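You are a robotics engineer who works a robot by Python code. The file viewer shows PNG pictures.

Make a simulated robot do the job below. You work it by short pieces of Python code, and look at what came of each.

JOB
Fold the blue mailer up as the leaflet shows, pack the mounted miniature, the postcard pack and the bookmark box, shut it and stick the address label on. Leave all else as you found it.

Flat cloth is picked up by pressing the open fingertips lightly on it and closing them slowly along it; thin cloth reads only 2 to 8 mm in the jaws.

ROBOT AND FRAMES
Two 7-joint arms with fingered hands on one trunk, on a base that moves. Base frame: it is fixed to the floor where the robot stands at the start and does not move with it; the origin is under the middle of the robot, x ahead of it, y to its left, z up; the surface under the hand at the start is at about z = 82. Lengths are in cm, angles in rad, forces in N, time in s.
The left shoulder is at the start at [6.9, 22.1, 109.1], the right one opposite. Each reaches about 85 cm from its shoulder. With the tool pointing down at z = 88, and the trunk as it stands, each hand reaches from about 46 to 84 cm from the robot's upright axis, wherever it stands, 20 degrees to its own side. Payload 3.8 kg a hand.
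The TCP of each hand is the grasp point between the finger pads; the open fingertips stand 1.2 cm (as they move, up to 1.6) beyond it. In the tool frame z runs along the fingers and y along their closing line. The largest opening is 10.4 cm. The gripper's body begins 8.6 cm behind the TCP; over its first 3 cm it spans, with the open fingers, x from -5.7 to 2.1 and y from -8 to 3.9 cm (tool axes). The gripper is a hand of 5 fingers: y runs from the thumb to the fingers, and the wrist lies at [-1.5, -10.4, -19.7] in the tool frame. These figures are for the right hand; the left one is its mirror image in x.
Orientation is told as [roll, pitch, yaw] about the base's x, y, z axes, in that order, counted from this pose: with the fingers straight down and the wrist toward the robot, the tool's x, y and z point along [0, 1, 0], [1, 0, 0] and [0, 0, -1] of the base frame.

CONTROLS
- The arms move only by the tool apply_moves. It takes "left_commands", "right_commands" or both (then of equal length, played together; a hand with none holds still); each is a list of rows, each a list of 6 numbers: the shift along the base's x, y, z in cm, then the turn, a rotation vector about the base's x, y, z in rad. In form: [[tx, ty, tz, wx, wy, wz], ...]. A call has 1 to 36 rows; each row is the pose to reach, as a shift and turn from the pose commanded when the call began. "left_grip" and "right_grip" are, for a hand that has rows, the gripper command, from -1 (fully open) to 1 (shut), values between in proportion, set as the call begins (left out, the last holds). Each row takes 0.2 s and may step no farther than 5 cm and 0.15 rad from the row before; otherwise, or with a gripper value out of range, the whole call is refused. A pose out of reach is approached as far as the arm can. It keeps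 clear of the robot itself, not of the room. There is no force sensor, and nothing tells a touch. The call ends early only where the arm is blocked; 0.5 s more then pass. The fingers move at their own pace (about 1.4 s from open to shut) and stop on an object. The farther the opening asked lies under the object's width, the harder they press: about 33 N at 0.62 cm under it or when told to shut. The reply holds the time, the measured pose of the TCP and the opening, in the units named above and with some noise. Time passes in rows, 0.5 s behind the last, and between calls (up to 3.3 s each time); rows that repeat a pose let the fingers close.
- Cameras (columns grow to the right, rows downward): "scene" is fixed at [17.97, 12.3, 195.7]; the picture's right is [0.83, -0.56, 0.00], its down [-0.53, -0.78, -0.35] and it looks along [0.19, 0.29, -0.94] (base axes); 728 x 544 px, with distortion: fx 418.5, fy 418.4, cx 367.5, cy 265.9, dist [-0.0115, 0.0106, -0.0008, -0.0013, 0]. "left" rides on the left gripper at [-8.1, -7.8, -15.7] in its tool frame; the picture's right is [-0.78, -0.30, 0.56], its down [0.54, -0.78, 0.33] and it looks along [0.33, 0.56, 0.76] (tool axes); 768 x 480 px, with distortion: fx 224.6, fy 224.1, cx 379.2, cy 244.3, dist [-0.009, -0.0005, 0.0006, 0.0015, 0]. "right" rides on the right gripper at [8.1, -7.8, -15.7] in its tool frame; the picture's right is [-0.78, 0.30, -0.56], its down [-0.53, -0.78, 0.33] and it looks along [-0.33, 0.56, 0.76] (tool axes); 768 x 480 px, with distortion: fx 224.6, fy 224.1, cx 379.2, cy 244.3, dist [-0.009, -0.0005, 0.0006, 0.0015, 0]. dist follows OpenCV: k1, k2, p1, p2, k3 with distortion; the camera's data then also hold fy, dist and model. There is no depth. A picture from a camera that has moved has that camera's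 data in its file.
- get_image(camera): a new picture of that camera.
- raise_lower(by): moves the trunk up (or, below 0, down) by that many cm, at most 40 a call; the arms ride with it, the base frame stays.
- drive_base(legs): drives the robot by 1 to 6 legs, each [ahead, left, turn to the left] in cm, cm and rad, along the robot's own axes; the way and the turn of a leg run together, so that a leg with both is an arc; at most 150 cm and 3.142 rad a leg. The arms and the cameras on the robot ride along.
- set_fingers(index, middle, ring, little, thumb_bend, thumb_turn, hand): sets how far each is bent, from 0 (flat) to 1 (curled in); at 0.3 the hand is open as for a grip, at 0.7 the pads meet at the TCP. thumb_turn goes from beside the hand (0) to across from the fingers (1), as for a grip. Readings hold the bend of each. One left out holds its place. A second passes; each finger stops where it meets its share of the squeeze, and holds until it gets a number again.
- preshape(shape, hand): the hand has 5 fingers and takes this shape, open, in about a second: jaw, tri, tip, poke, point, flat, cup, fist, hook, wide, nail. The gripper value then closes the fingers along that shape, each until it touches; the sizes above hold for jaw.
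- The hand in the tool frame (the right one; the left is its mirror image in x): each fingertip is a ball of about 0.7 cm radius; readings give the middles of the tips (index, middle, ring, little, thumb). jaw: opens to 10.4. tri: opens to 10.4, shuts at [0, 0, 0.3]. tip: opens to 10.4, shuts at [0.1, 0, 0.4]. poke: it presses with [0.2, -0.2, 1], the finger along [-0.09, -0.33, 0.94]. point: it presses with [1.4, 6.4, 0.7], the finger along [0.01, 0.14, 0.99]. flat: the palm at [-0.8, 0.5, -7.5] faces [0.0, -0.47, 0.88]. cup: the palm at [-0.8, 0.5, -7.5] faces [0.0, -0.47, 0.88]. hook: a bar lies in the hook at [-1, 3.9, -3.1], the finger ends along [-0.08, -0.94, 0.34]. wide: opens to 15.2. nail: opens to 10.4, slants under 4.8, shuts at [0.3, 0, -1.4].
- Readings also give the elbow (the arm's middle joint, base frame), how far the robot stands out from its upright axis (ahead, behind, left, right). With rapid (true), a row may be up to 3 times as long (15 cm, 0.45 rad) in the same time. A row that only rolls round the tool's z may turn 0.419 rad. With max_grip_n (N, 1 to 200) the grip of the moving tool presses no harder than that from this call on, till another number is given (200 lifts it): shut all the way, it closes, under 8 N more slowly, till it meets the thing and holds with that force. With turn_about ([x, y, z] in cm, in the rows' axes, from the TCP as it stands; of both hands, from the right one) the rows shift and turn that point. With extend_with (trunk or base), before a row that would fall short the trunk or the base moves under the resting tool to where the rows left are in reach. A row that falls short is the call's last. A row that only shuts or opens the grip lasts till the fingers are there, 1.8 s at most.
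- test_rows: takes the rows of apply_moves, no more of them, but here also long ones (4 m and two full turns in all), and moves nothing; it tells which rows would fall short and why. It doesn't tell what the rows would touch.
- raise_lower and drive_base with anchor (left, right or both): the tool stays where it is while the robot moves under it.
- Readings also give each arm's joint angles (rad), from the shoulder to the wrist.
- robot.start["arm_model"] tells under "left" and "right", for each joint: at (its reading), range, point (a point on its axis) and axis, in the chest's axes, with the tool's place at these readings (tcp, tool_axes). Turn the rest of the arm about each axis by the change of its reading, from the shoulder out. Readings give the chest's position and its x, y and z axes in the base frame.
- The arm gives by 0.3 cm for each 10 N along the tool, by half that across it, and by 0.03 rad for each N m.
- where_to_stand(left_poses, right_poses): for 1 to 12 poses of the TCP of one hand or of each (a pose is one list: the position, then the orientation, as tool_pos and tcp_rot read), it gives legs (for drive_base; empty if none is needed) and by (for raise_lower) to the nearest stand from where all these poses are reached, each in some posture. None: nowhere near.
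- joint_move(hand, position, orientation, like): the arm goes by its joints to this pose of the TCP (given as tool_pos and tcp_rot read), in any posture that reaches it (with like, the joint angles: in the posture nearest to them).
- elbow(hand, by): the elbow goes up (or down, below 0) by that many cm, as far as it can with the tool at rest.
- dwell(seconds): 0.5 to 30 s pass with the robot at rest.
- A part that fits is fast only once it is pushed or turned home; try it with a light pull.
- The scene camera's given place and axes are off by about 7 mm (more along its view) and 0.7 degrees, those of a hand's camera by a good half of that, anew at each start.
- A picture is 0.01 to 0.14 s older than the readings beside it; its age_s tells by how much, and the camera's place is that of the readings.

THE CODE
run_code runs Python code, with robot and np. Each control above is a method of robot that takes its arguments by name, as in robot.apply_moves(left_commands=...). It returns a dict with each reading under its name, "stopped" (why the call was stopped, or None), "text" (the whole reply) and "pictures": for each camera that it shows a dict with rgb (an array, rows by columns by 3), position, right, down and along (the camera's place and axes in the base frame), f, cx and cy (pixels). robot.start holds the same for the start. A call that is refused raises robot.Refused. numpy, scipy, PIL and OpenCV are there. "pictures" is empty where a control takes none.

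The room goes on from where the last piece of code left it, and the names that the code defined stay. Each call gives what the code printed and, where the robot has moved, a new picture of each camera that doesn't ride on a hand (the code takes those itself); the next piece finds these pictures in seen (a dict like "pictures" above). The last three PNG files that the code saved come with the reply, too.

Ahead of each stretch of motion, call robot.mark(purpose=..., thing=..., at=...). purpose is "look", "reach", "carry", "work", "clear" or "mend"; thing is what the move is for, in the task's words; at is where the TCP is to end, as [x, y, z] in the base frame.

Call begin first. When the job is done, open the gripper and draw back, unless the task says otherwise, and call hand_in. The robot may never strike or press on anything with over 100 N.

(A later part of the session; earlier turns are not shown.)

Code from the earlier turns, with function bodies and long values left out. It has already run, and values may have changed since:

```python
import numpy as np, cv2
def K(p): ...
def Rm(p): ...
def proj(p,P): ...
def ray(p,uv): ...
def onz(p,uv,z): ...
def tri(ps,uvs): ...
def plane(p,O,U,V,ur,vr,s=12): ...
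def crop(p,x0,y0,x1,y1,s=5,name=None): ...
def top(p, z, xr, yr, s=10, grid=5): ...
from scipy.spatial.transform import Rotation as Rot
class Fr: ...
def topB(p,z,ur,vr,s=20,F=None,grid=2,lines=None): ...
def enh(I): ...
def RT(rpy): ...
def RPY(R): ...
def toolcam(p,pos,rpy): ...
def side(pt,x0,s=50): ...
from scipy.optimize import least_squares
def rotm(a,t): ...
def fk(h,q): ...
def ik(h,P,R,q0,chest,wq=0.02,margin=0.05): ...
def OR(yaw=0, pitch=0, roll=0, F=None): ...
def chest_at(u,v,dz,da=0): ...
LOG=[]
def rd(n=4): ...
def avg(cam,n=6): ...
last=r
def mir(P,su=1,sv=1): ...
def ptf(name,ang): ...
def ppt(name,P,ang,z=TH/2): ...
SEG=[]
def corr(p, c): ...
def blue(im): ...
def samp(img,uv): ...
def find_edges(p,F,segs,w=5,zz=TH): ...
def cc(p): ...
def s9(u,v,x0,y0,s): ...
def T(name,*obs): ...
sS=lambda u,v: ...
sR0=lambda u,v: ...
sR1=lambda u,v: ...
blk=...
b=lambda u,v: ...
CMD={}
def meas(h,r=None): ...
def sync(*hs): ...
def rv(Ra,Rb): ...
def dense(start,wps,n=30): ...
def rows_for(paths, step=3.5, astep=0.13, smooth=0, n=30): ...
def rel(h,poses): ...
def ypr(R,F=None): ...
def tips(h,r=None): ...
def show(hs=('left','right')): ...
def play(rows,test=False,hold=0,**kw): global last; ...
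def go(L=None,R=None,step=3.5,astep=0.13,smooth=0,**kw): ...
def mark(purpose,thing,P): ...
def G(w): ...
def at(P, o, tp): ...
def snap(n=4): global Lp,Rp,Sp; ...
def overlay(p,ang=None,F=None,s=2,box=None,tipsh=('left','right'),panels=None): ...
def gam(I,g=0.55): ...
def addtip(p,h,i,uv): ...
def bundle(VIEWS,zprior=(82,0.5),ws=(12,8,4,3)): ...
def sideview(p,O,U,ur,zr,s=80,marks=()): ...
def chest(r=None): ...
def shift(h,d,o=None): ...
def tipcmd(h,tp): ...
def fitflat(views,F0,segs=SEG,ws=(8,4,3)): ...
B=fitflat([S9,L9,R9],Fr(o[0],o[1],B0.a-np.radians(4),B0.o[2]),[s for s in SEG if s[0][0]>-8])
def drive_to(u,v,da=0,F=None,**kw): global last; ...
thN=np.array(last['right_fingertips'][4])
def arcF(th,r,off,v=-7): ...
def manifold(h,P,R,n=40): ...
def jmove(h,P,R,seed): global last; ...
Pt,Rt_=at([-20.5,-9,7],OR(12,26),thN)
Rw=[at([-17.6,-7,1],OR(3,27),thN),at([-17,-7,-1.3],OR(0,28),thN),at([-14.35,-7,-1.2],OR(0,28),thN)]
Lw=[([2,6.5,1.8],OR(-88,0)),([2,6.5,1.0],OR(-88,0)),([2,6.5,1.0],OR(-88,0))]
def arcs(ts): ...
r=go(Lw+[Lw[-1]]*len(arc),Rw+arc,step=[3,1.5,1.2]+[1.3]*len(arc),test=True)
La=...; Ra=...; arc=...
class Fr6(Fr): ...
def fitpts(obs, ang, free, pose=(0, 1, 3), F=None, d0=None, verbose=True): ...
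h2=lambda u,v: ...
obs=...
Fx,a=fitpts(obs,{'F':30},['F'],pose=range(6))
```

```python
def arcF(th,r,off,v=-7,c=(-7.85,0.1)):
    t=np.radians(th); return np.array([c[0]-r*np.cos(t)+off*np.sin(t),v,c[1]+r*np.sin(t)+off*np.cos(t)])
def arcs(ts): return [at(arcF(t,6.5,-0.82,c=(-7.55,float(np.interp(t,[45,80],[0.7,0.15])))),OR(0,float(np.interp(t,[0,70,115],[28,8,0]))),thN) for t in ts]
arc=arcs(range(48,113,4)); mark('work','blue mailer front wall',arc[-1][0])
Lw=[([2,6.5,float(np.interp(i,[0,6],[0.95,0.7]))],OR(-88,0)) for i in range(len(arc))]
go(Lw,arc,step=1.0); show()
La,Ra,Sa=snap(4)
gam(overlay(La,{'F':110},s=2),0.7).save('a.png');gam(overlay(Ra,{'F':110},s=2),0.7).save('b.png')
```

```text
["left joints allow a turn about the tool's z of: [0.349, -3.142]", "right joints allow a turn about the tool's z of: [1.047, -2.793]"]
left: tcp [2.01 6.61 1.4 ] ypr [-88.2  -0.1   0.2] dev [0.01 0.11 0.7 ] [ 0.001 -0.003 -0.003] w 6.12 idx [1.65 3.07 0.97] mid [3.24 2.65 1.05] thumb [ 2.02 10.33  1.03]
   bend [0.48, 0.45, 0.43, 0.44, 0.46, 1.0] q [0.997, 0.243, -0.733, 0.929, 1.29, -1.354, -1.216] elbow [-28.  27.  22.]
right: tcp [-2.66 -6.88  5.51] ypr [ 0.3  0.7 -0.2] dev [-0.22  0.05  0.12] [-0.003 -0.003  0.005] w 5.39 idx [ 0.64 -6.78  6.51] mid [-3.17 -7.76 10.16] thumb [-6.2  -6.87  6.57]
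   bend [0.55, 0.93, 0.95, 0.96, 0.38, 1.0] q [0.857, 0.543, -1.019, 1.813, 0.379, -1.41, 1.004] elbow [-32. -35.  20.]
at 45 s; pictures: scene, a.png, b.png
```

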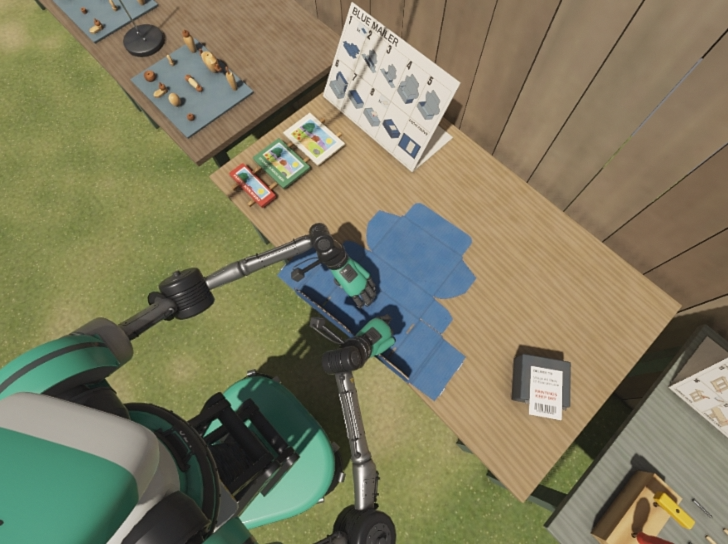

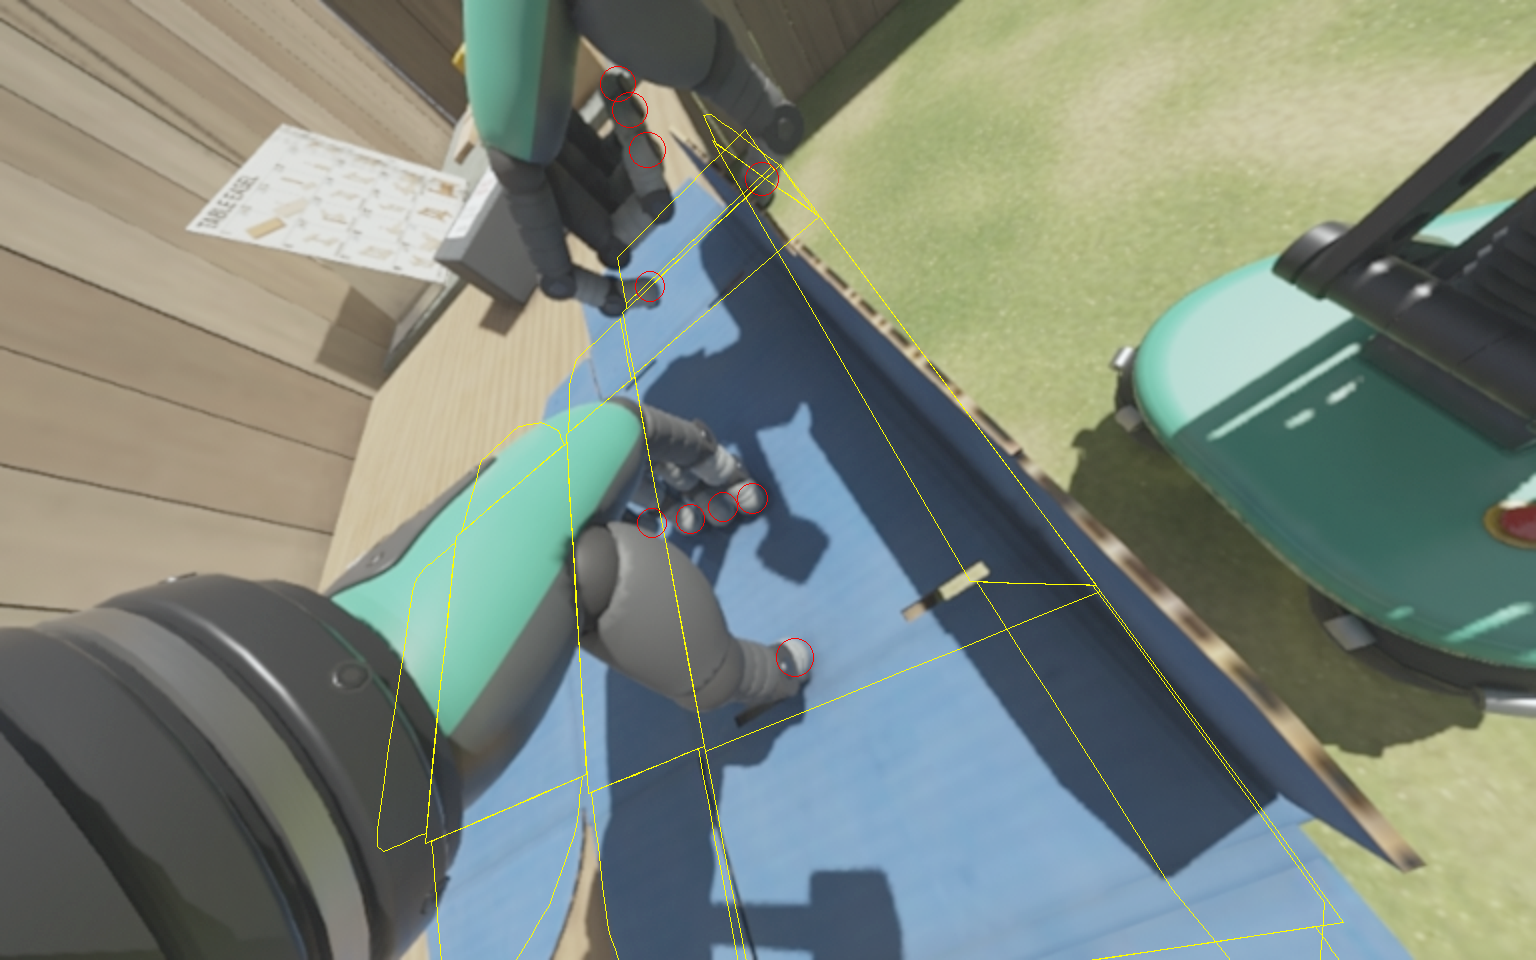

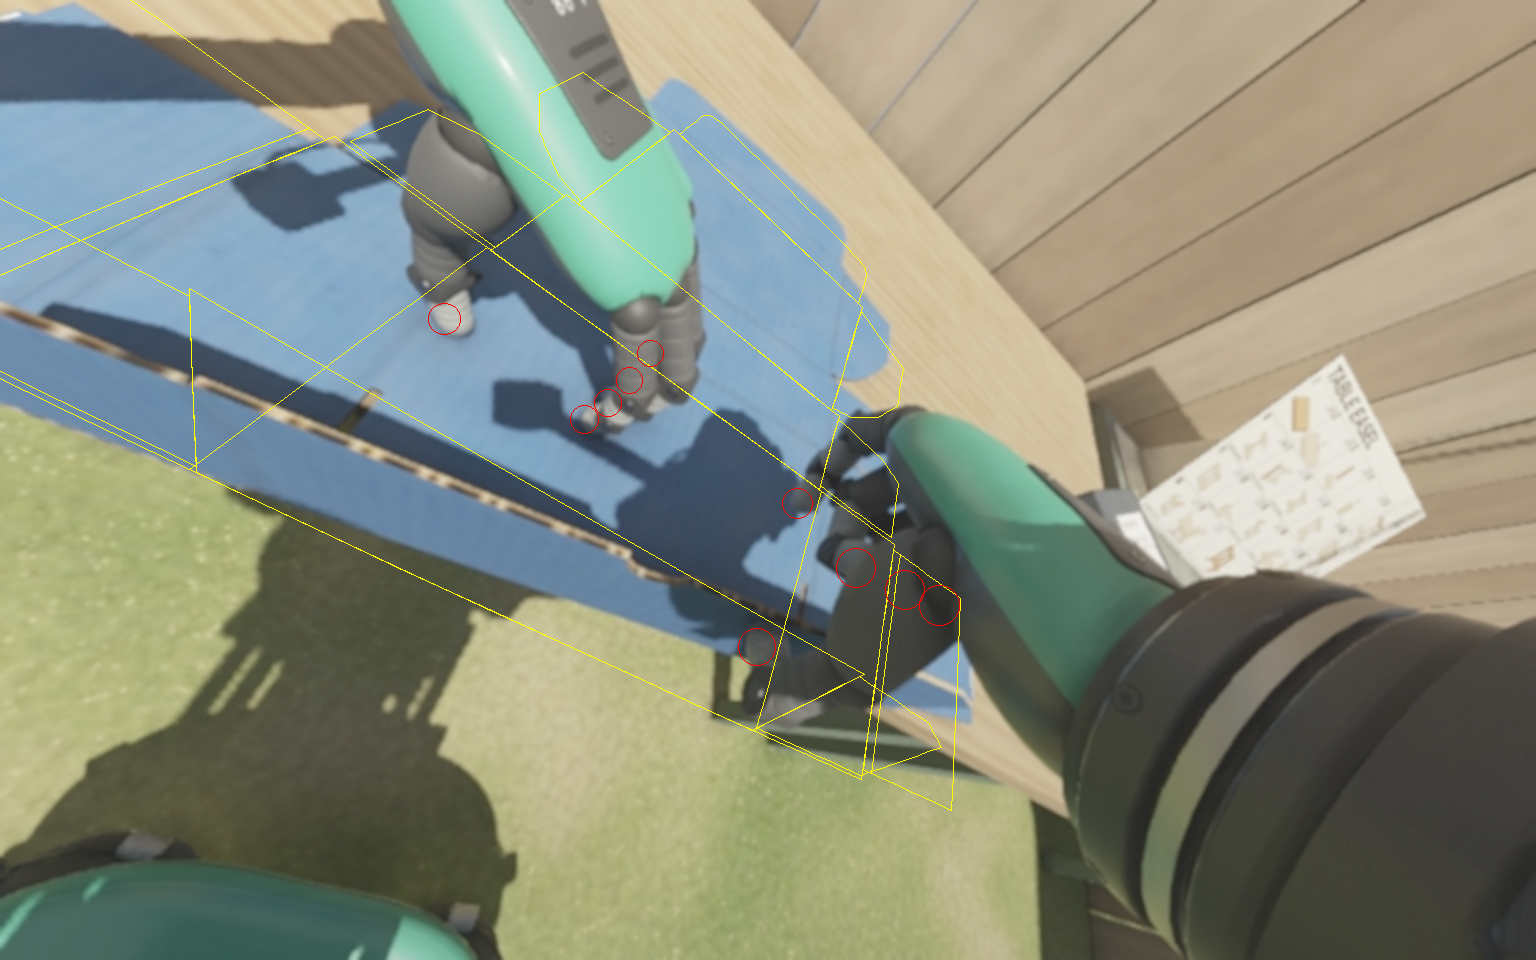

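```python
obs=[(La,'base',(-5.8,11.5),h2(987,568)),(La,'base',(-2.5,11.5),h2(905,614)),(La,'base',(5.8,11.5),h2(737,722)),(La,'F',(-15.35,1),h2(1020,455)),(La,'Fel',(-13.55,19.2),h2(1410,868)),(La,'Fel',(-8.2,19.2),h2(1277,795)),(La,'F',(-15.35,11.85),h2(1135,568))]
obs=[obs[i] for i in (0,1,2,3,5)]+[(Ra,'base',(-2.5,11.5),h2(378,391)),(Ra,'F',(-15.35,1),h2(628,552)),(Ra,'F',(-15.35,11.85),h2(197,378)),(La,'base',(2.5,-11.5),h2(654,360)),(La,'base',(-2.5,-11.5),h2(712,305))]
Fx,a=fitpts(obs,{'F':90},['F']); 
Ff=fitflat([Sa,Ra],Fr(Fx.o[0],Fx.o[1],Fx.a,B.o[2]),[s for s in SEG if s[0][0]>-8]); print(B.l(Ff.o),np.degrees(Ff.a-B.a))
B1=B; B=Ff
Fx,a=fitpts(obs,{'F':90},['F'],pose=()); show()
mark('clear','blue mailer front wall',[-9,-5,6])
p=tipcmd('right',thN); print(p)
go(None,[at(p+[-3,0.5,-0.3],OR(-4,8),thN),at(p+[-5.5,2.0,-0.8],OR(-2,12),thN)],step=1.3); show()
La,Ra,Sa=snap(4)
gam(overlay(La,{'F':60},s=2),0.7).save('a.png');gam(overlay(Ra,{'F':60},s=2),0.7).save('b.png')
```

```text
pose [ 1.77 -0.8   0.    6.96  0.    0.  ] {'F': 92.7} res [  -2.4   -1.4   -1.9    0.7   -2.1   -1.1 -116.9 -108.7    1.7   -1.4   -1.    -1.     0.1   -0.2   -2.1   -4.5    1.3   -1.6   -1.6    0.1]
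[85, 60] 0.7529893257611455
[ 1.762 -0.708  0.   ] 7.406125582975553
pose [0. 0. 0. 0. 0. 0.] {'F': 93.0} res [  -0.9   -1.6   -0.4    0.9   -0.8    0.  -117.2 -108.1    5.6   -2.2   -2.5   -0.6   -0.1   -0.9   -3.8   -4.1    1.    -0.8   -2.     0.8]
left: tcp [1.19 7.22 1.4 ] ypr [-95.6  -0.1   0.2] dev [0.03 0.11 0.7 ] [ 0.001 -0.003 -0.003] w 6.12 idx [0.37 3.76 0.97] mid [1.9  3.14 1.05] thumb [ 1.68 10.91  1.03]
   bend [0.48, 0.45, 0.43, 0.44, 0.46, 1.0] q [0.997, 0.243, -0.733, 0.929, 1.29, -1.354, -1.216] elbow [-26.  32.  22.]
right: tcp [-5.18 -5.55  5.51] ypr [-7.1  0.7 -0.2] dev [-0.21  0.08  0.12] [-0.003 -0.002  0.005] w 5.39 idx [-1.9  -5.87  6.51] mid [-5.8  -6.35 10.16] thumb [-8.69 -5.09  6.57]
   bend [0.55, 0.93, 0.95, 0.96, 0.38, 1.0] q [0.857, 0.543, -1.019, 1.813, 0.379, -1.41, 1.004] elbow [-38. -30.  20.]
[-8.385 -5.255  6.484]
["right joints allow a turn about the tool's z of: [1.396, -4.189]"]
left: tcp [1.28 6.93 1.25] ypr [-95.5   0.1   0.3] dev [ 0.12 -0.18  0.55] [-0.001 -0.005 -0.002] w 6.44 idx [0.3  2.93 0.8 ] mid [1.99 2.85 0.91] thumb [ 1.67 10.79  0.95]
   bend [0.44, 0.45, 0.43, 0.44, 0.46, 1.0] q [0.995, 0.243, -0.731, 0.935, 1.29, -1.354, -1.215] elbow [-26.  32.  22.]
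right: tcp [-10.29  -3.3    5.28] ypr [-2.  12.1 -0.3] dev [ 0.02  0.01 -0.01] [-0.005 -0.001 -0.001] w 5.39 idx [-7.25 -3.32  6.91] mid [-11.74  -4.11   9.73] thumb [-13.82  -3.04   5.59]
   bend [0.55, 0.93, 0.95, 0.96, 0.38, 1.0] q [0.728, 0.661, -1.115, 2.093, 0.099, -1.349, 1.138] elbow [-42. -32.  19.]
at 46 s; pictures: scene, a.png, b.png
```

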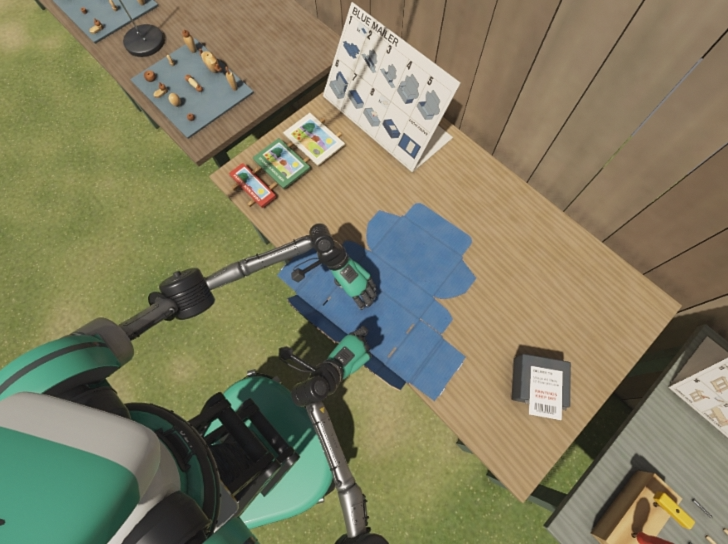

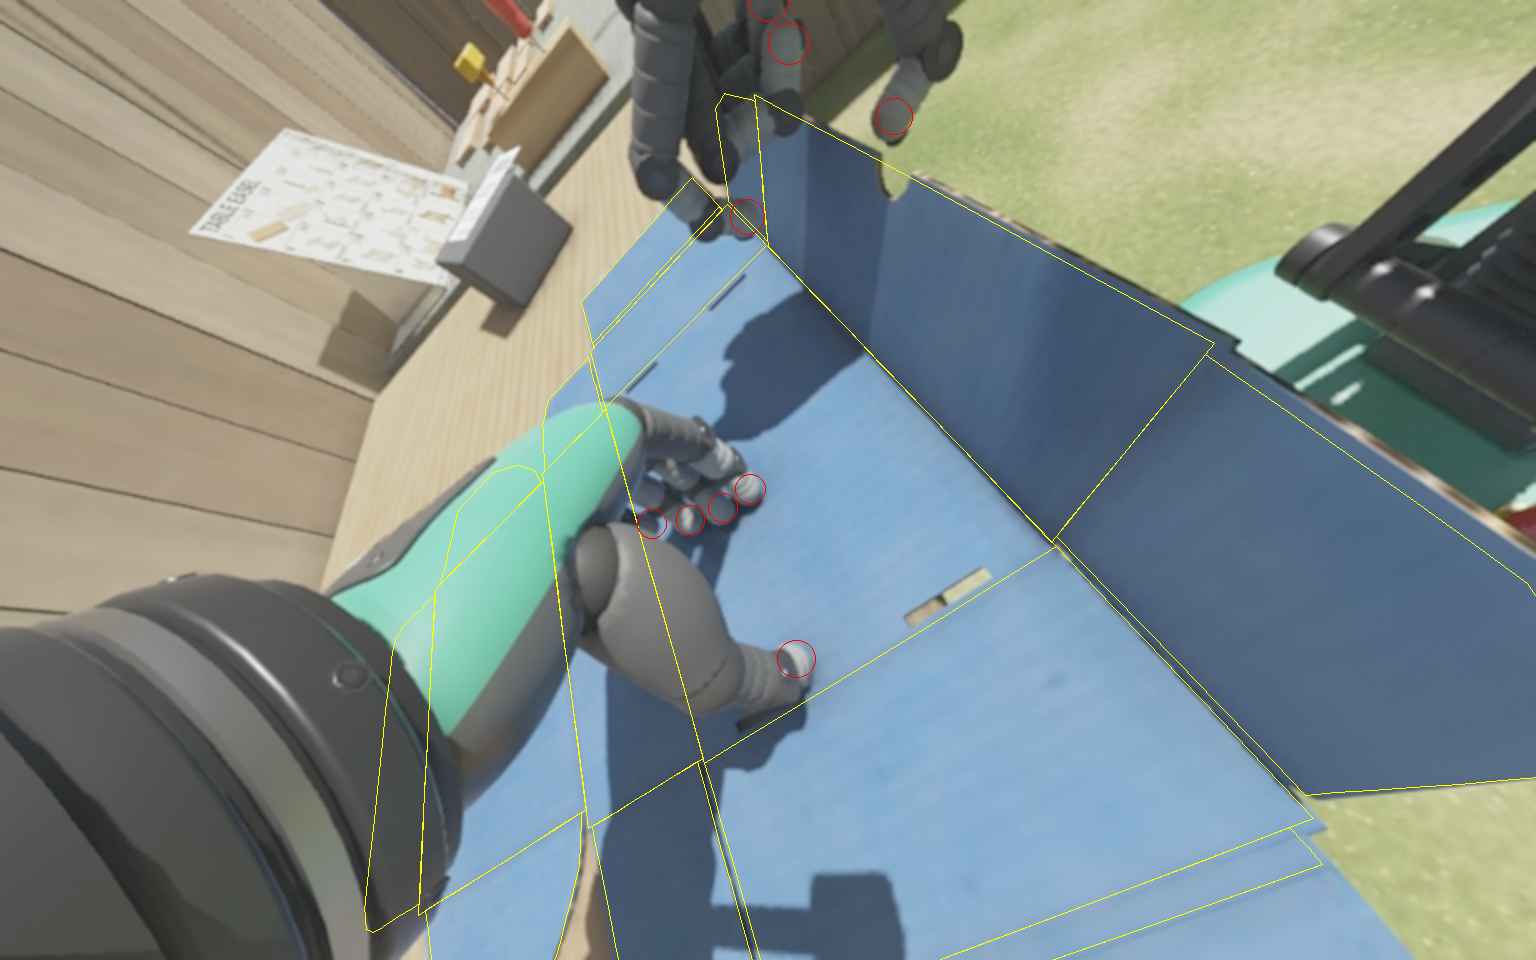

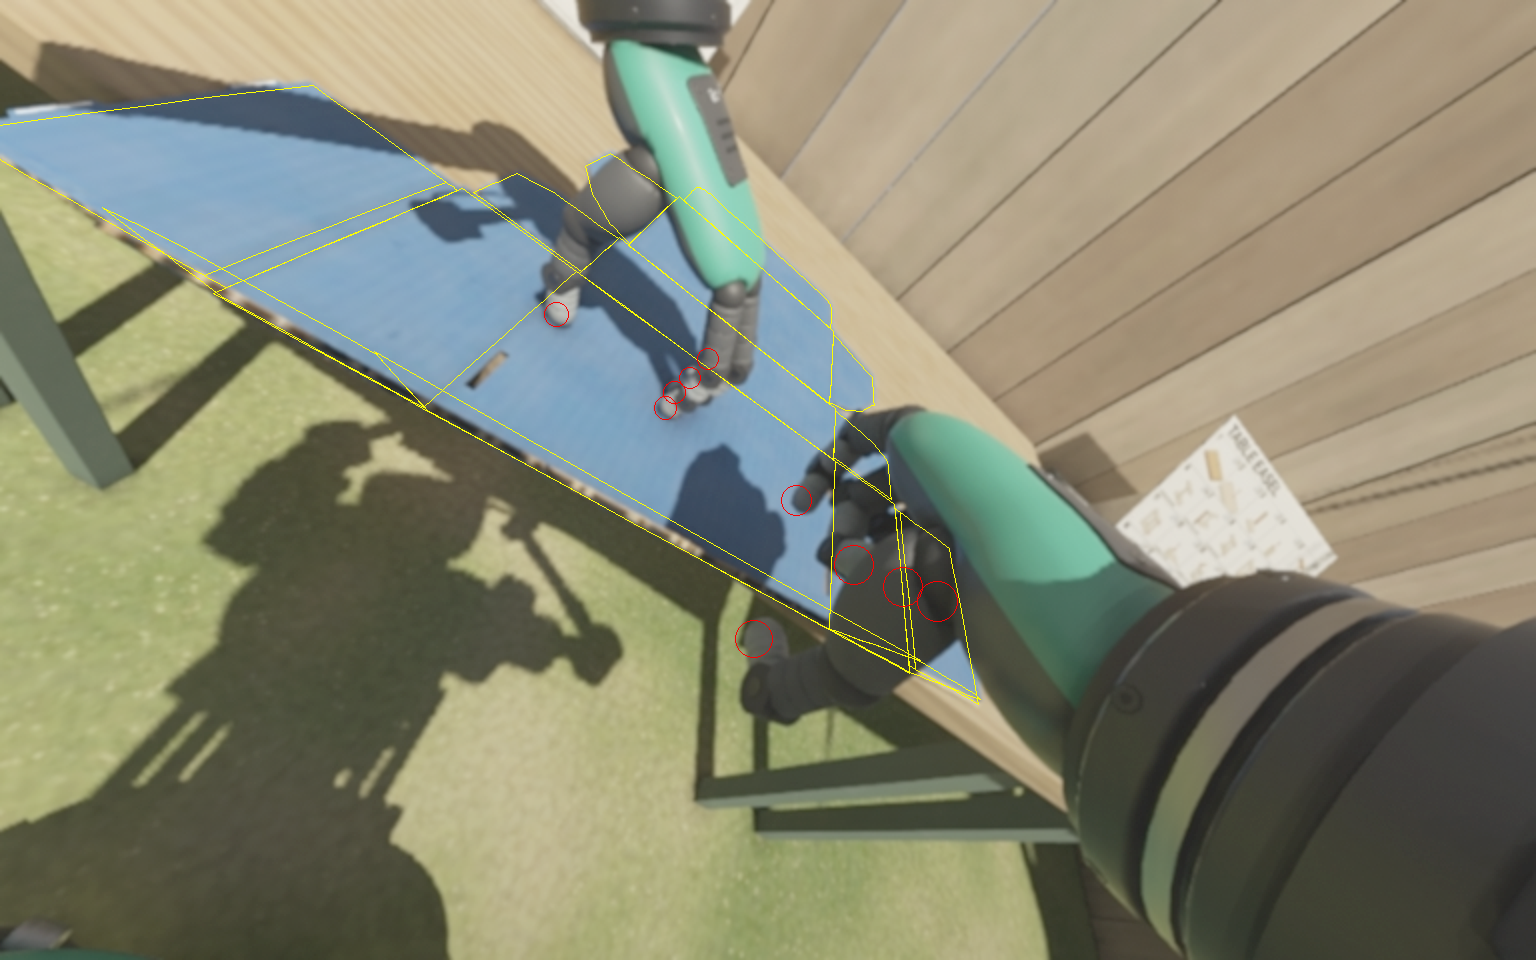

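```python
obs=[(La,'F',(-15.35,11.85),h2(1240,343)),(La,'F',(-15.35,1),h2(912,173)),(La,'F',(-15.35,-1),h2(882,152))]
fitpts(obs,{'F':60},['F'],pose=())
def arcs(ts,v=-2.3): return [at(arcF(t,6.4,-0.85,v=v),OR(float(np.interp(t,[55,100],[-5,-16])),float(np.interp(t,[55,130],[18,3]))),thN) for t in ts]
arc=arcs(range(52,133,4)); 
r=go(None,arc,step=1.1,test=True)
if 'every row' in r['text']:
    mark('work','blue mailer front wall',arc[-1][0])
    go(None,arc,step=1.1); show()
    La,Ra,Sa=snap(4)
    gam(overlay(La,{'F':128},s=2),0.7).save('a.png');gam(overlay(Ra,{'F':128},s=2),0.7).save('b.png')
```

```text
pose [0. 0. 0. 0. 0. 0.] {'F': 55.2} res [-1.1 -4.2  0.5 -3.1 -0.5 -0.8]
10 rows: every row is in reach
right fingertips at the last pose, as now bent (base frame): [[36.2, 33.0, 87.8], [32.2, 32.0, 91.3], [31.9, 30.4, 92.0], [31.8, 29.3, 92.7], [29.3, 32.9, 87.5]]
["right joints allow a turn about the tool's z of: [1.571, -2.269]"]
left: tcp [1.3  6.95 1.25] ypr [-95.5   0.2   0.4] dev [ 0.13 -0.17  0.55] [-0.005 -0.007 -0.001] w 6.49 idx [0.32 2.94 0.81] mid [2.01 2.76 0.98] thumb [ 1.75 10.9   0.92]
   bend [0.44, 0.44, 0.43, 0.44, 0.45, 1.0] q [0.993, 0.243, -0.731, 0.932, 1.29, -1.351, -1.216] elbow [-26.  32.  22.]
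right: tcp [-1.13 -3.13  4.71] ypr [-15.9   2.9   0.2] dev [-0.29  0.06  0.23] [0.004 0.001 0.001] w 5.4 idx [ 2.02 -3.95  5.83] mid [-2.05 -3.81  9.33] thumb [-4.56 -2.08  5.5 ]
   bend [0.55, 0.93, 0.95, 0.96, 0.38, 1.0] q [0.878, 0.351, -1.014, 1.607, 0.222, -1.449, 1.101] elbow [-36. -25.  19.]
at 49 s; pictures: scene, a.png, b.png
```

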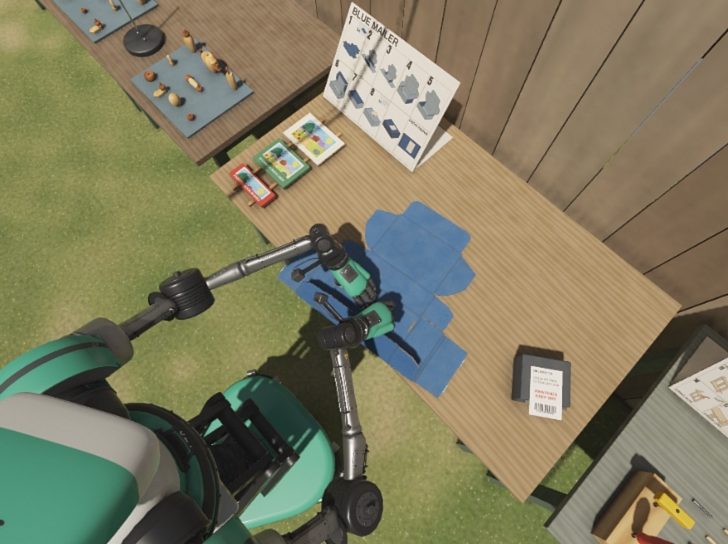

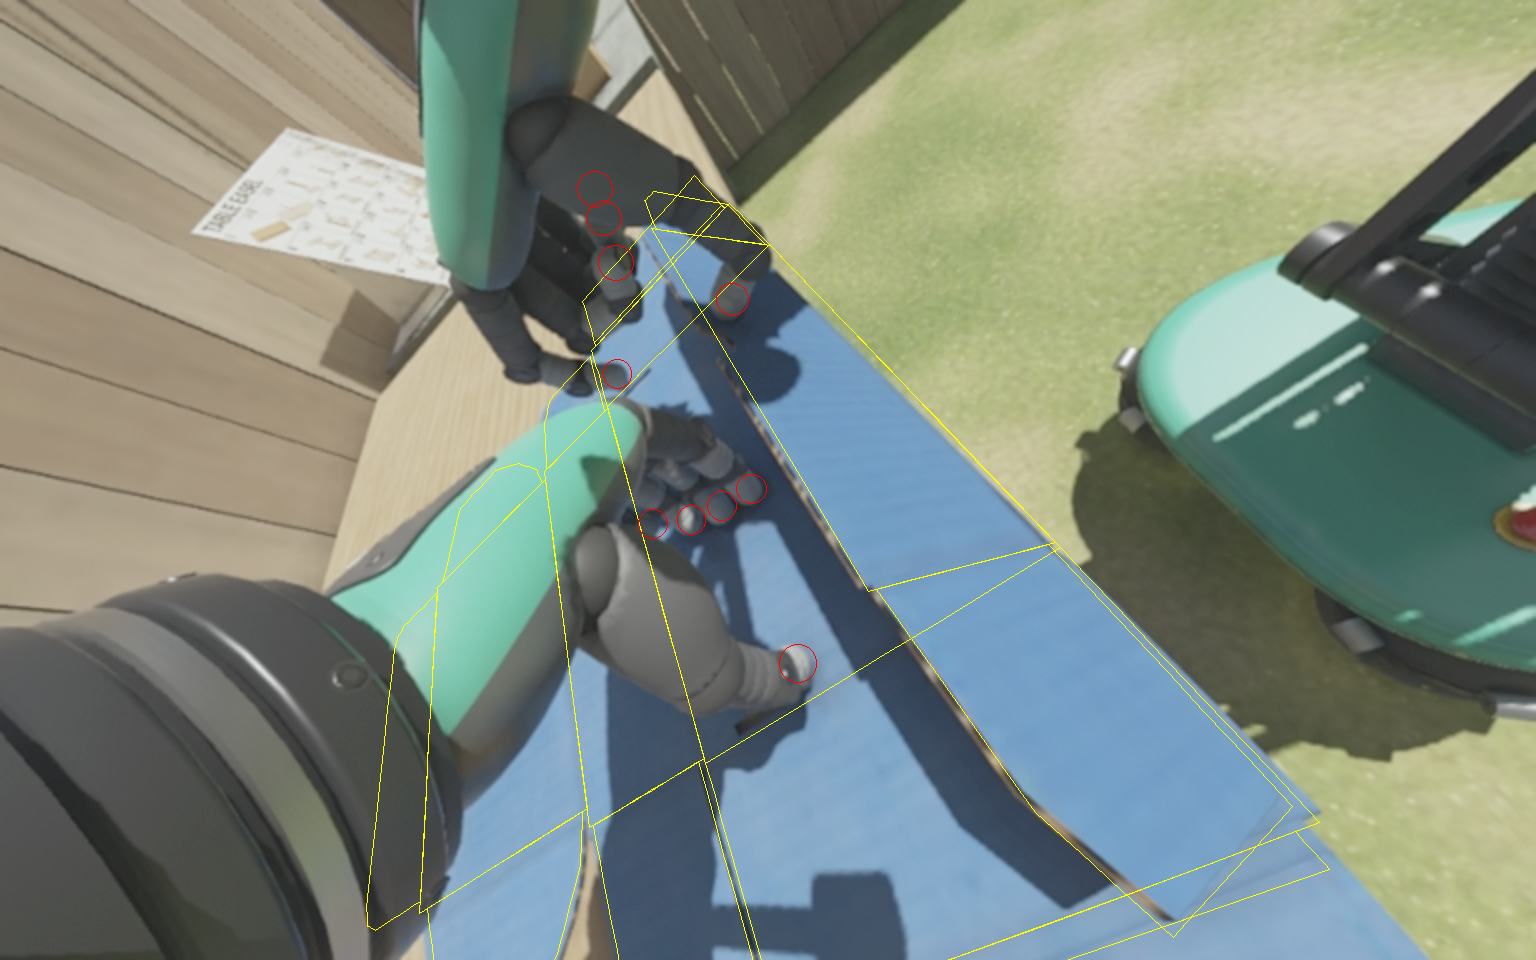

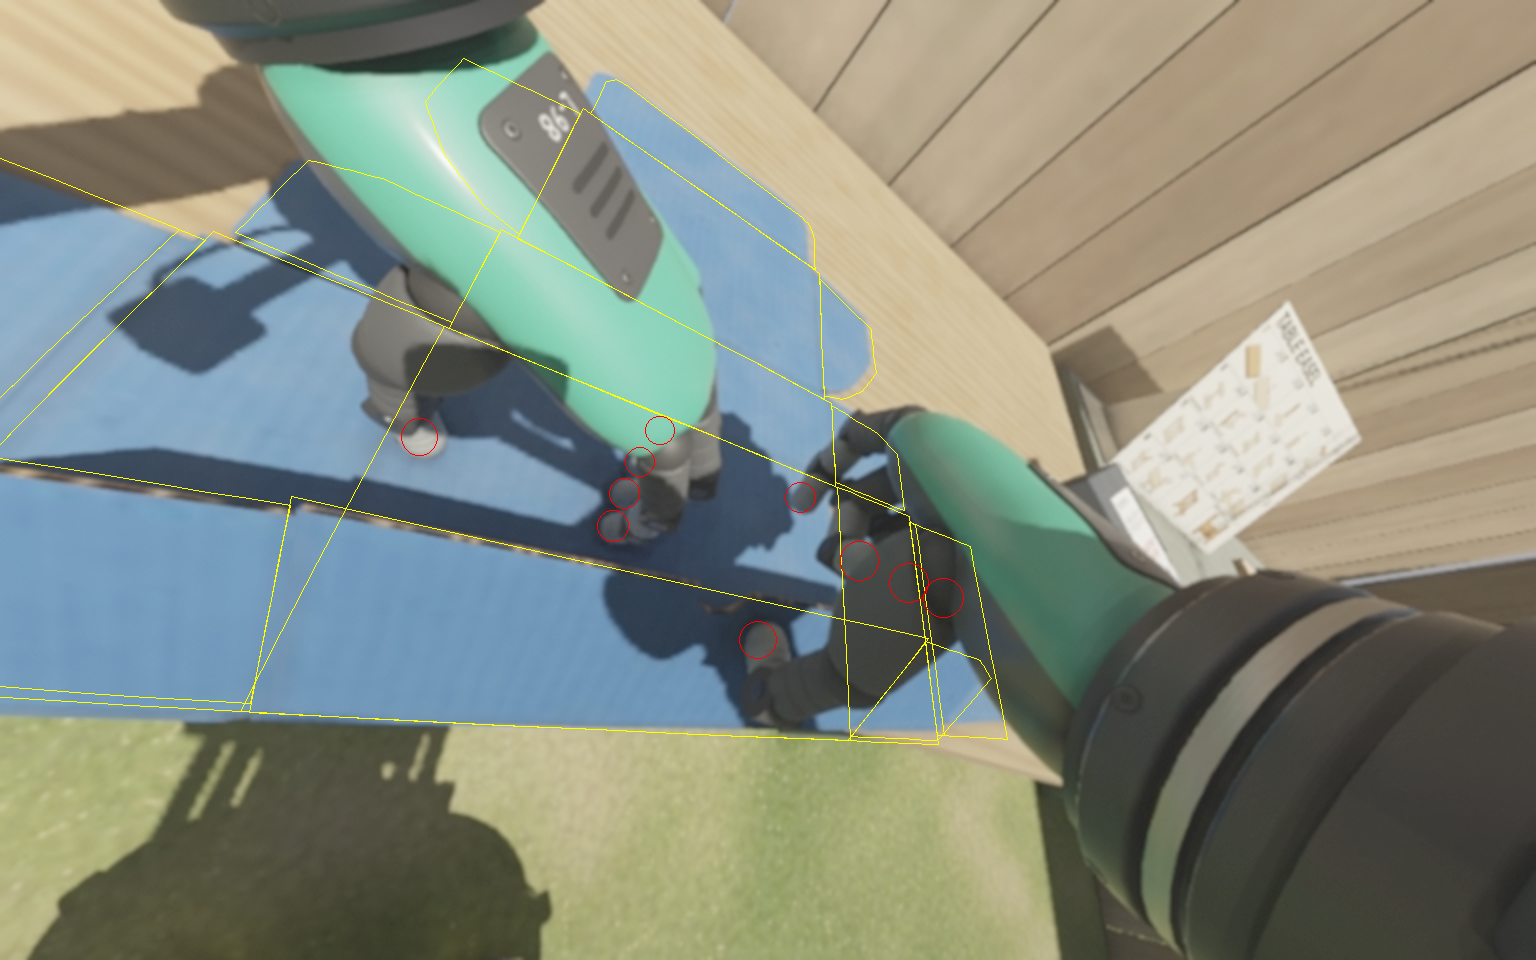

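```python
def refit_flat(views,segs=None):
    global B
    Ff=fitflat(views,B,segs or [s for s in SEG if s[0][0]>-8]); print('moved',np.round(B.l(Ff.o),2),round(np.degrees(Ff.a-B.a),2)); B=Ff
go(None,arcs([136]),step=1.1); show(['right'])
Lb,Rb,Sb=snap(2)
mark('clear','blue mailer front wall',[-7,-3,6])
go(None,arcs([125,110,95,80,72]),step=1.8); show()
La,Ra,Sa=snap(4); refit_flat([Sa,Ra])
gam(overlay(La,{'F':90},s=2),0.7).save('a.png');gam(overlay(Ra,{'F':90},s=2),0.7).save('b.png');gam(overlay(Lb,{'F':130},s=2),0.7).save('c.png')
```

```text
["right joints allow a turn about the tool's z of: [1.571, -2.269]"]
right: tcp [-0.69 -3.22  4.34] ypr [-15.9   2.9   0.3] dev [-0.21 -0.03  0.13] [0.005 0.001 0.001] w 5.39 idx [ 2.47 -4.04  5.46] mid [-1.6  -3.9   8.96] thumb [-4.14 -2.22  5.14]
   bend [0.55, 0.93, 0.95, 0.96, 0.38, 1.0] q [0.881, 0.342, -1.014, 1.581, 0.22, -1.433, 1.098] elbow [-36. -24.  20.]
["right joints allow a turn about the tool's z of: [1.222, -4.189]"]
left: tcp [1.33 6.94 1.25] ypr [-95.5   0.2   0.3] dev [ 0.16 -0.18  0.55] [-0.005 -0.006 -0.002] w 6.5 idx [0.35 2.94 0.81] mid [2.03 2.84 0.93] thumb [ 1.78 10.89  0.92]
   bend [0.44, 0.44, 0.43, 0.44, 0.45, 1.0] q [0.993, 0.243, -0.731, 0.934, 1.292, -1.351, -1.215] elbow [-26.  32.  22.]
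right: tcp [-7.13 -2.78  5.53] ypr [-9.1 14.7 -0. ] dev [-0.06  0.02 -0.16] [-0.    -0.002  0.002] w 5.35 idx [-4.2  -3.17  7.3 ] mid [-8.88 -3.4   9.91] thumb [-10.77  -2.19   5.58]
   bend [0.55, 0.93, 0.95, 0.96, 0.38, 1.0] q [0.747, 0.546, -1.114, 1.976, -0.002, -1.41, 1.206] elbow [-40. -29.  18.]
[85, 52] 0.5330995556573839
moved [ 0.29 -0.11  0.  ] 1.66
at 51 s; pictures: scene, a.png, b.png, c.png
```

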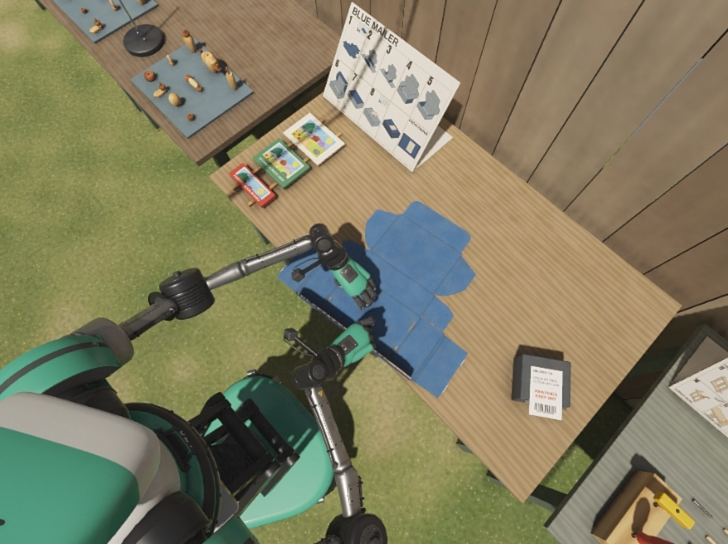

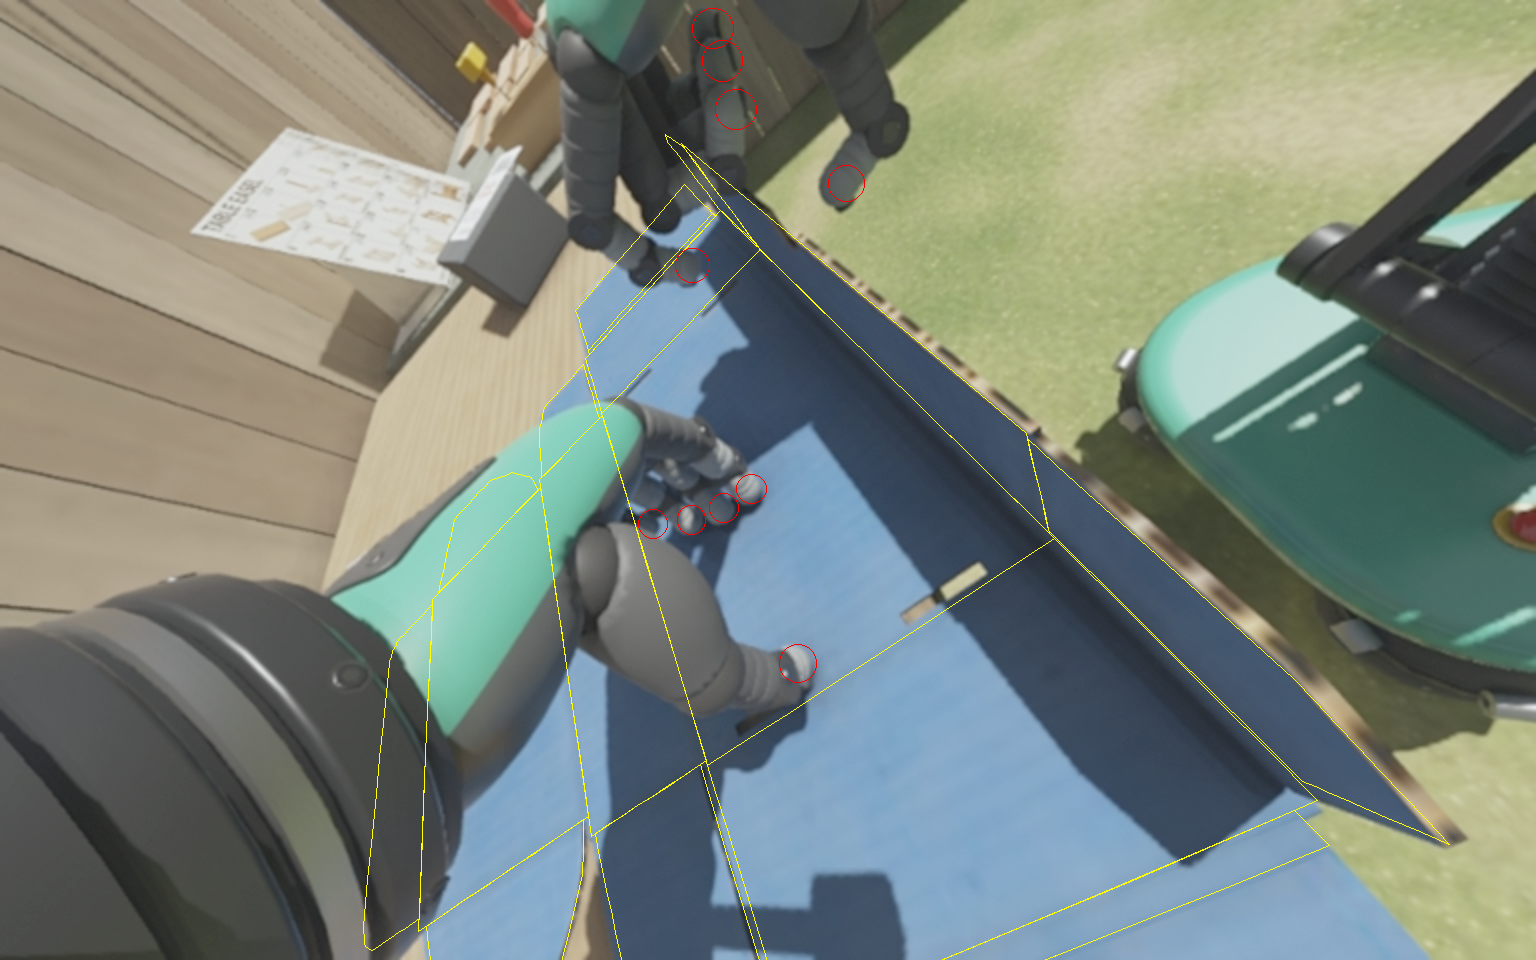

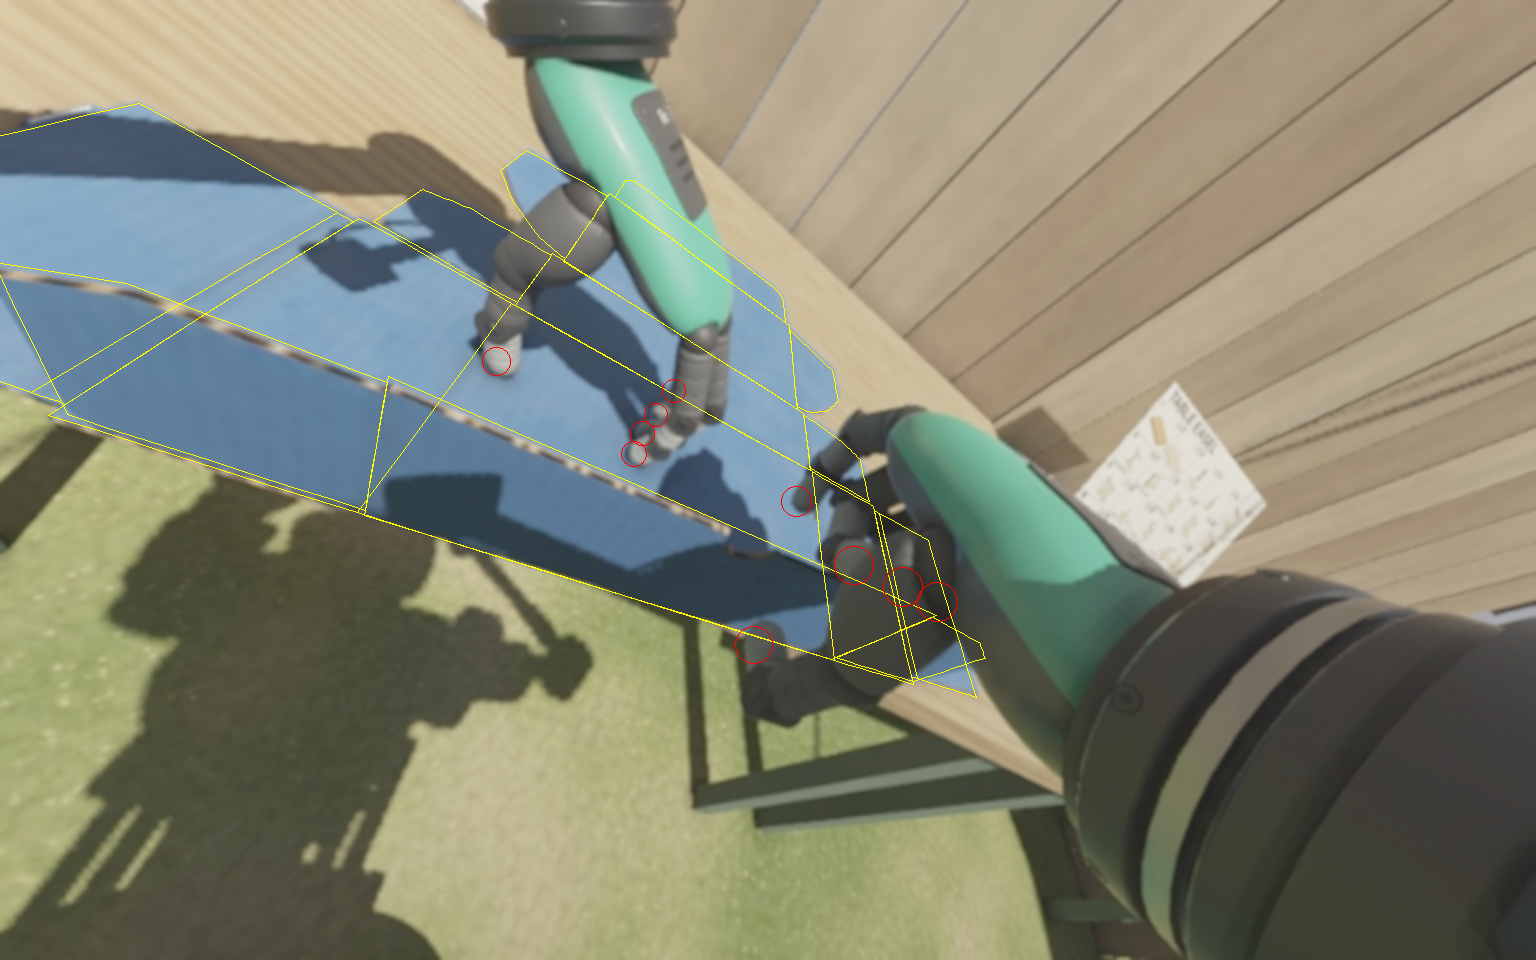

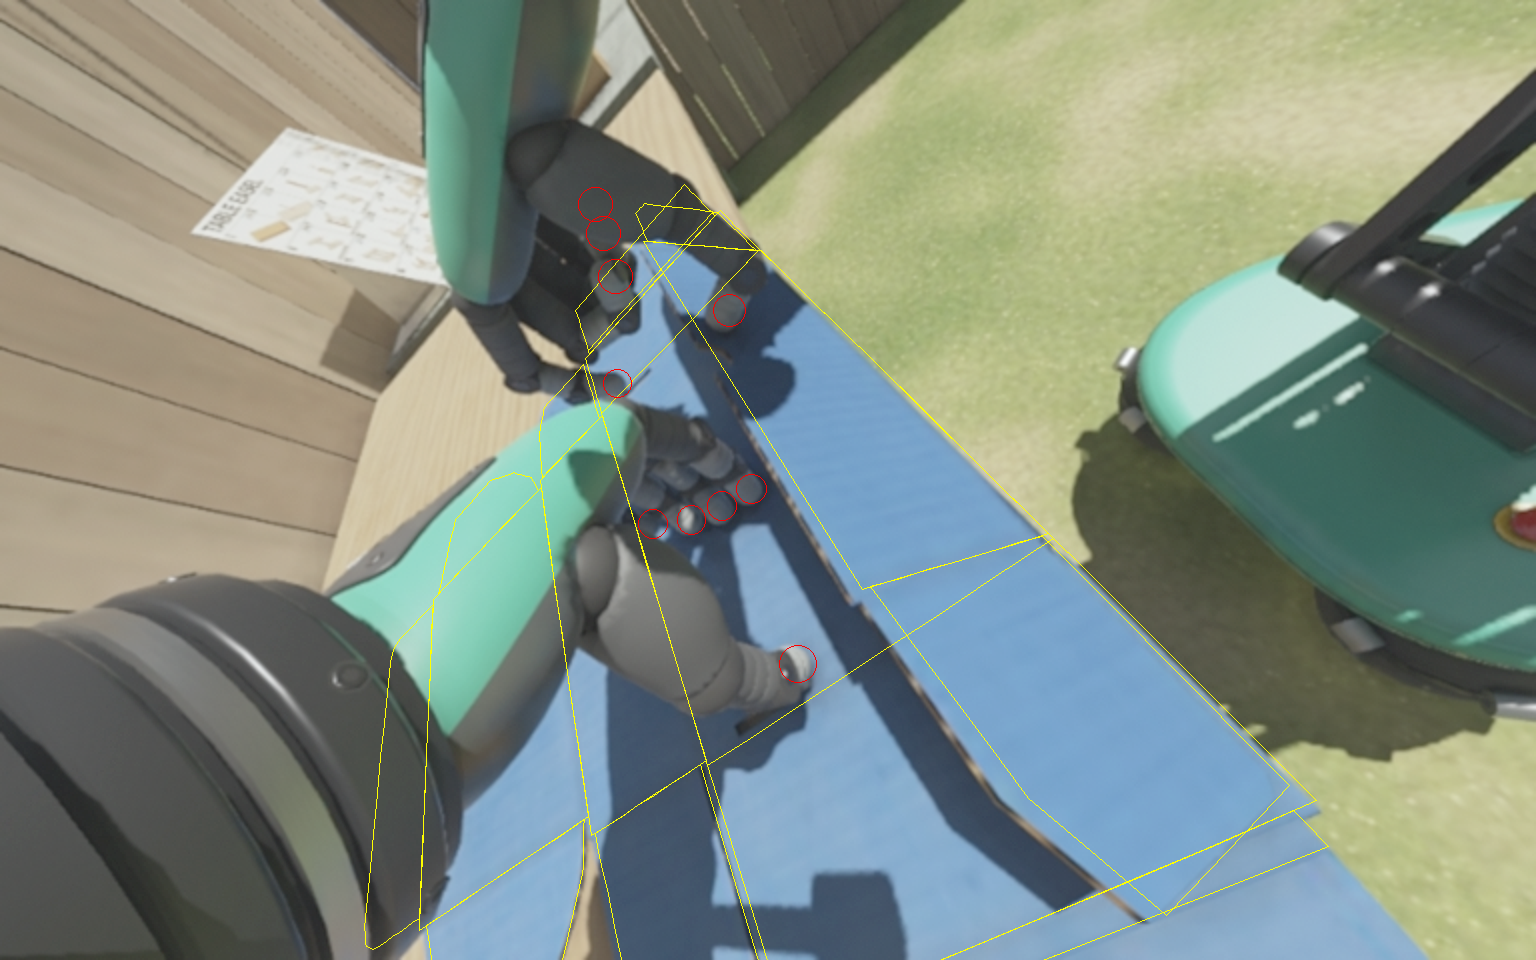

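```python
ANG={'F':89}
EDGE=B1.w([[-3.5,-60,0],[-3.4,66,0]])
def edge_u(v):
    e=B.l(EDGE); return float(np.interp(v,e[:,1],e[:,0]))
print([round(edge_u(v),1) for v in (-24,-12,0,12,24)], B.l([*last['robot x, y, heading'][:2],0]),np.degrees(last['robot x, y, heading'][2]-B.a))
print('block',np.round(B.l(blk),1))
ixN=np.array(last['right_fingertips'][0]); thJ=np.array([0,-4.25,0.25])
cR1=Rot.from_euler('z',-last['robot x, y, heading'][2]).as_matrix()@chest()[1]
def chest_at(u,v,da):
    o=B.w([u,v,0]);o[2]=chest()[0][2]; Rz=Rot.from_euler('z',B.a+np.radians(da)).as_matrix()
    return o+Rz@np.array([-0.55,0,0]),Rz@cR1
poses={'hook0':('right',*at([30,-14.5,3],OR(0,-12),ixN)),'hook1':('right',*at([27,-14.5,3],OR(0,-15),ixN)),'top':('right',*at([8,-14.5,19],OR(0,5),ixN)),'end':('right',*at([-8.5,-14.5,9.5],OR(0,0),ixN)),
'saw':('left',*at([-5.9,25.3,0],OR(-75,17),thJ)),'pin':('left',[2.5,0,1],OR(-90,0,-20)),'pin2':('left',[3,25,1],OR(-90,0))}
for u,v,da in ((-44,3,-4),(-41,3,0),(-41,3,-5),(-44,0,5),(-38,3,-5)):
    ch=chest_at(u,v,da); out=[]
    for k,(h,P,R) in poses.items():
        q,e,pts=ik(h,B.w(P),R,last[h+'_joint angles'],ch)
        out.append(f'{k}:{e:.1f}/q4 {q[3]:.1f}/q6 {q[5]:.1f}')
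    print(u,v,da,' '.join(out))
print(B.R.T@OR(-90,0,-20), B.R.T@OR(-90,0,20))
```

```text
[-9.4, -7.5, -5.6, -3.7, -1.7] [-56.521   9.358 -82.11 ] -8.372101536391934
block [[ 13.8 -38.7   6.9]
 [ 19.3 -49.2   6.8]
 [  9.6 -54.    7.2]
 [  4.3 -43.5   6.7]]
-44 3 -4 hook0:2.6/q4 0.4/q6 -1.0 hook1:0.1/q4 0.2/q6 -1.0 top:0.0/q4 2.1/q6 -1.4 end:3.1/q4 2.5/q6 -1.6 saw:0.0/q4 2.0/q6 -1.0 pin:0.0/q4 1.2/q6 -1.4 pin2:0.0/q4 1.6/q6 -1.3
-41 3 0 hook0:0.0/q4 0.7/q6 -1.1 hook1:0.0/q4 0.9/q6 -1.2 top:0.0/q4 2.3/q6 -1.4 end:6.3/q4 2.5/q6 -1.8 saw:0.0/q4 2.0/q6 -1.0 pin:0.0/q4 1.2/q6 -1.3 pin2:0.0/q4 1.6/q6 -1.3
-41 3 -5 hook0:0.0/q4 0.4/q6 -1.0 hook1:0.0/q4 0.8/q6 -1.2 top:0.0/q4 2.2/q6 -1.4 end:5.0/q4 2.5/q6 -1.7 saw:0.0/q4 2.1/q6 -1.0 pin:0.0/q4 1.4/q6 -1.3 pin2:0.0/q4 1.7/q6 -1.3
-44 0 5 hook0:0.0/q4 0.6/q6 -1.1 hook1:0.0/q4 0.8/q6 -1.2 top:0.0/q4 2.3/q6 -1.5 end:5.1/q4 2.5/q6 -1.8 saw:0.0/q4 1.8/q6 -1.1 pin:0.0/q4 1.0/q6 -1.4 pin2:0.0/q4 1.4/q6 -1.4
-38 3 -5 hook0:0.0/q4 0.9/q6 -1.2 hook1:0.0/q4 1.0/q6 -1.2 top:0.0/q4 2.4/q6 -1.5 end:7.0/q4 2.5/q6 -1.9 saw:0.0/q4 2.1/q6 -1.1 pin:0.0/q4 1.5/q6 -1.3 pin2:0.0/q4 1.8/q6 -1.2
[[ 0.94   0.    -0.342]
 [ 0.    -1.    -0.   ]
 [-0.342  0.    -0.94 ]] [[ 0.94   0.     0.342]
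 [ 0.    -1.     0.   ]
 [ 0.342 -0.    -0.94 ]]
at 51 s; pictures: none, as the robot has not moved
```

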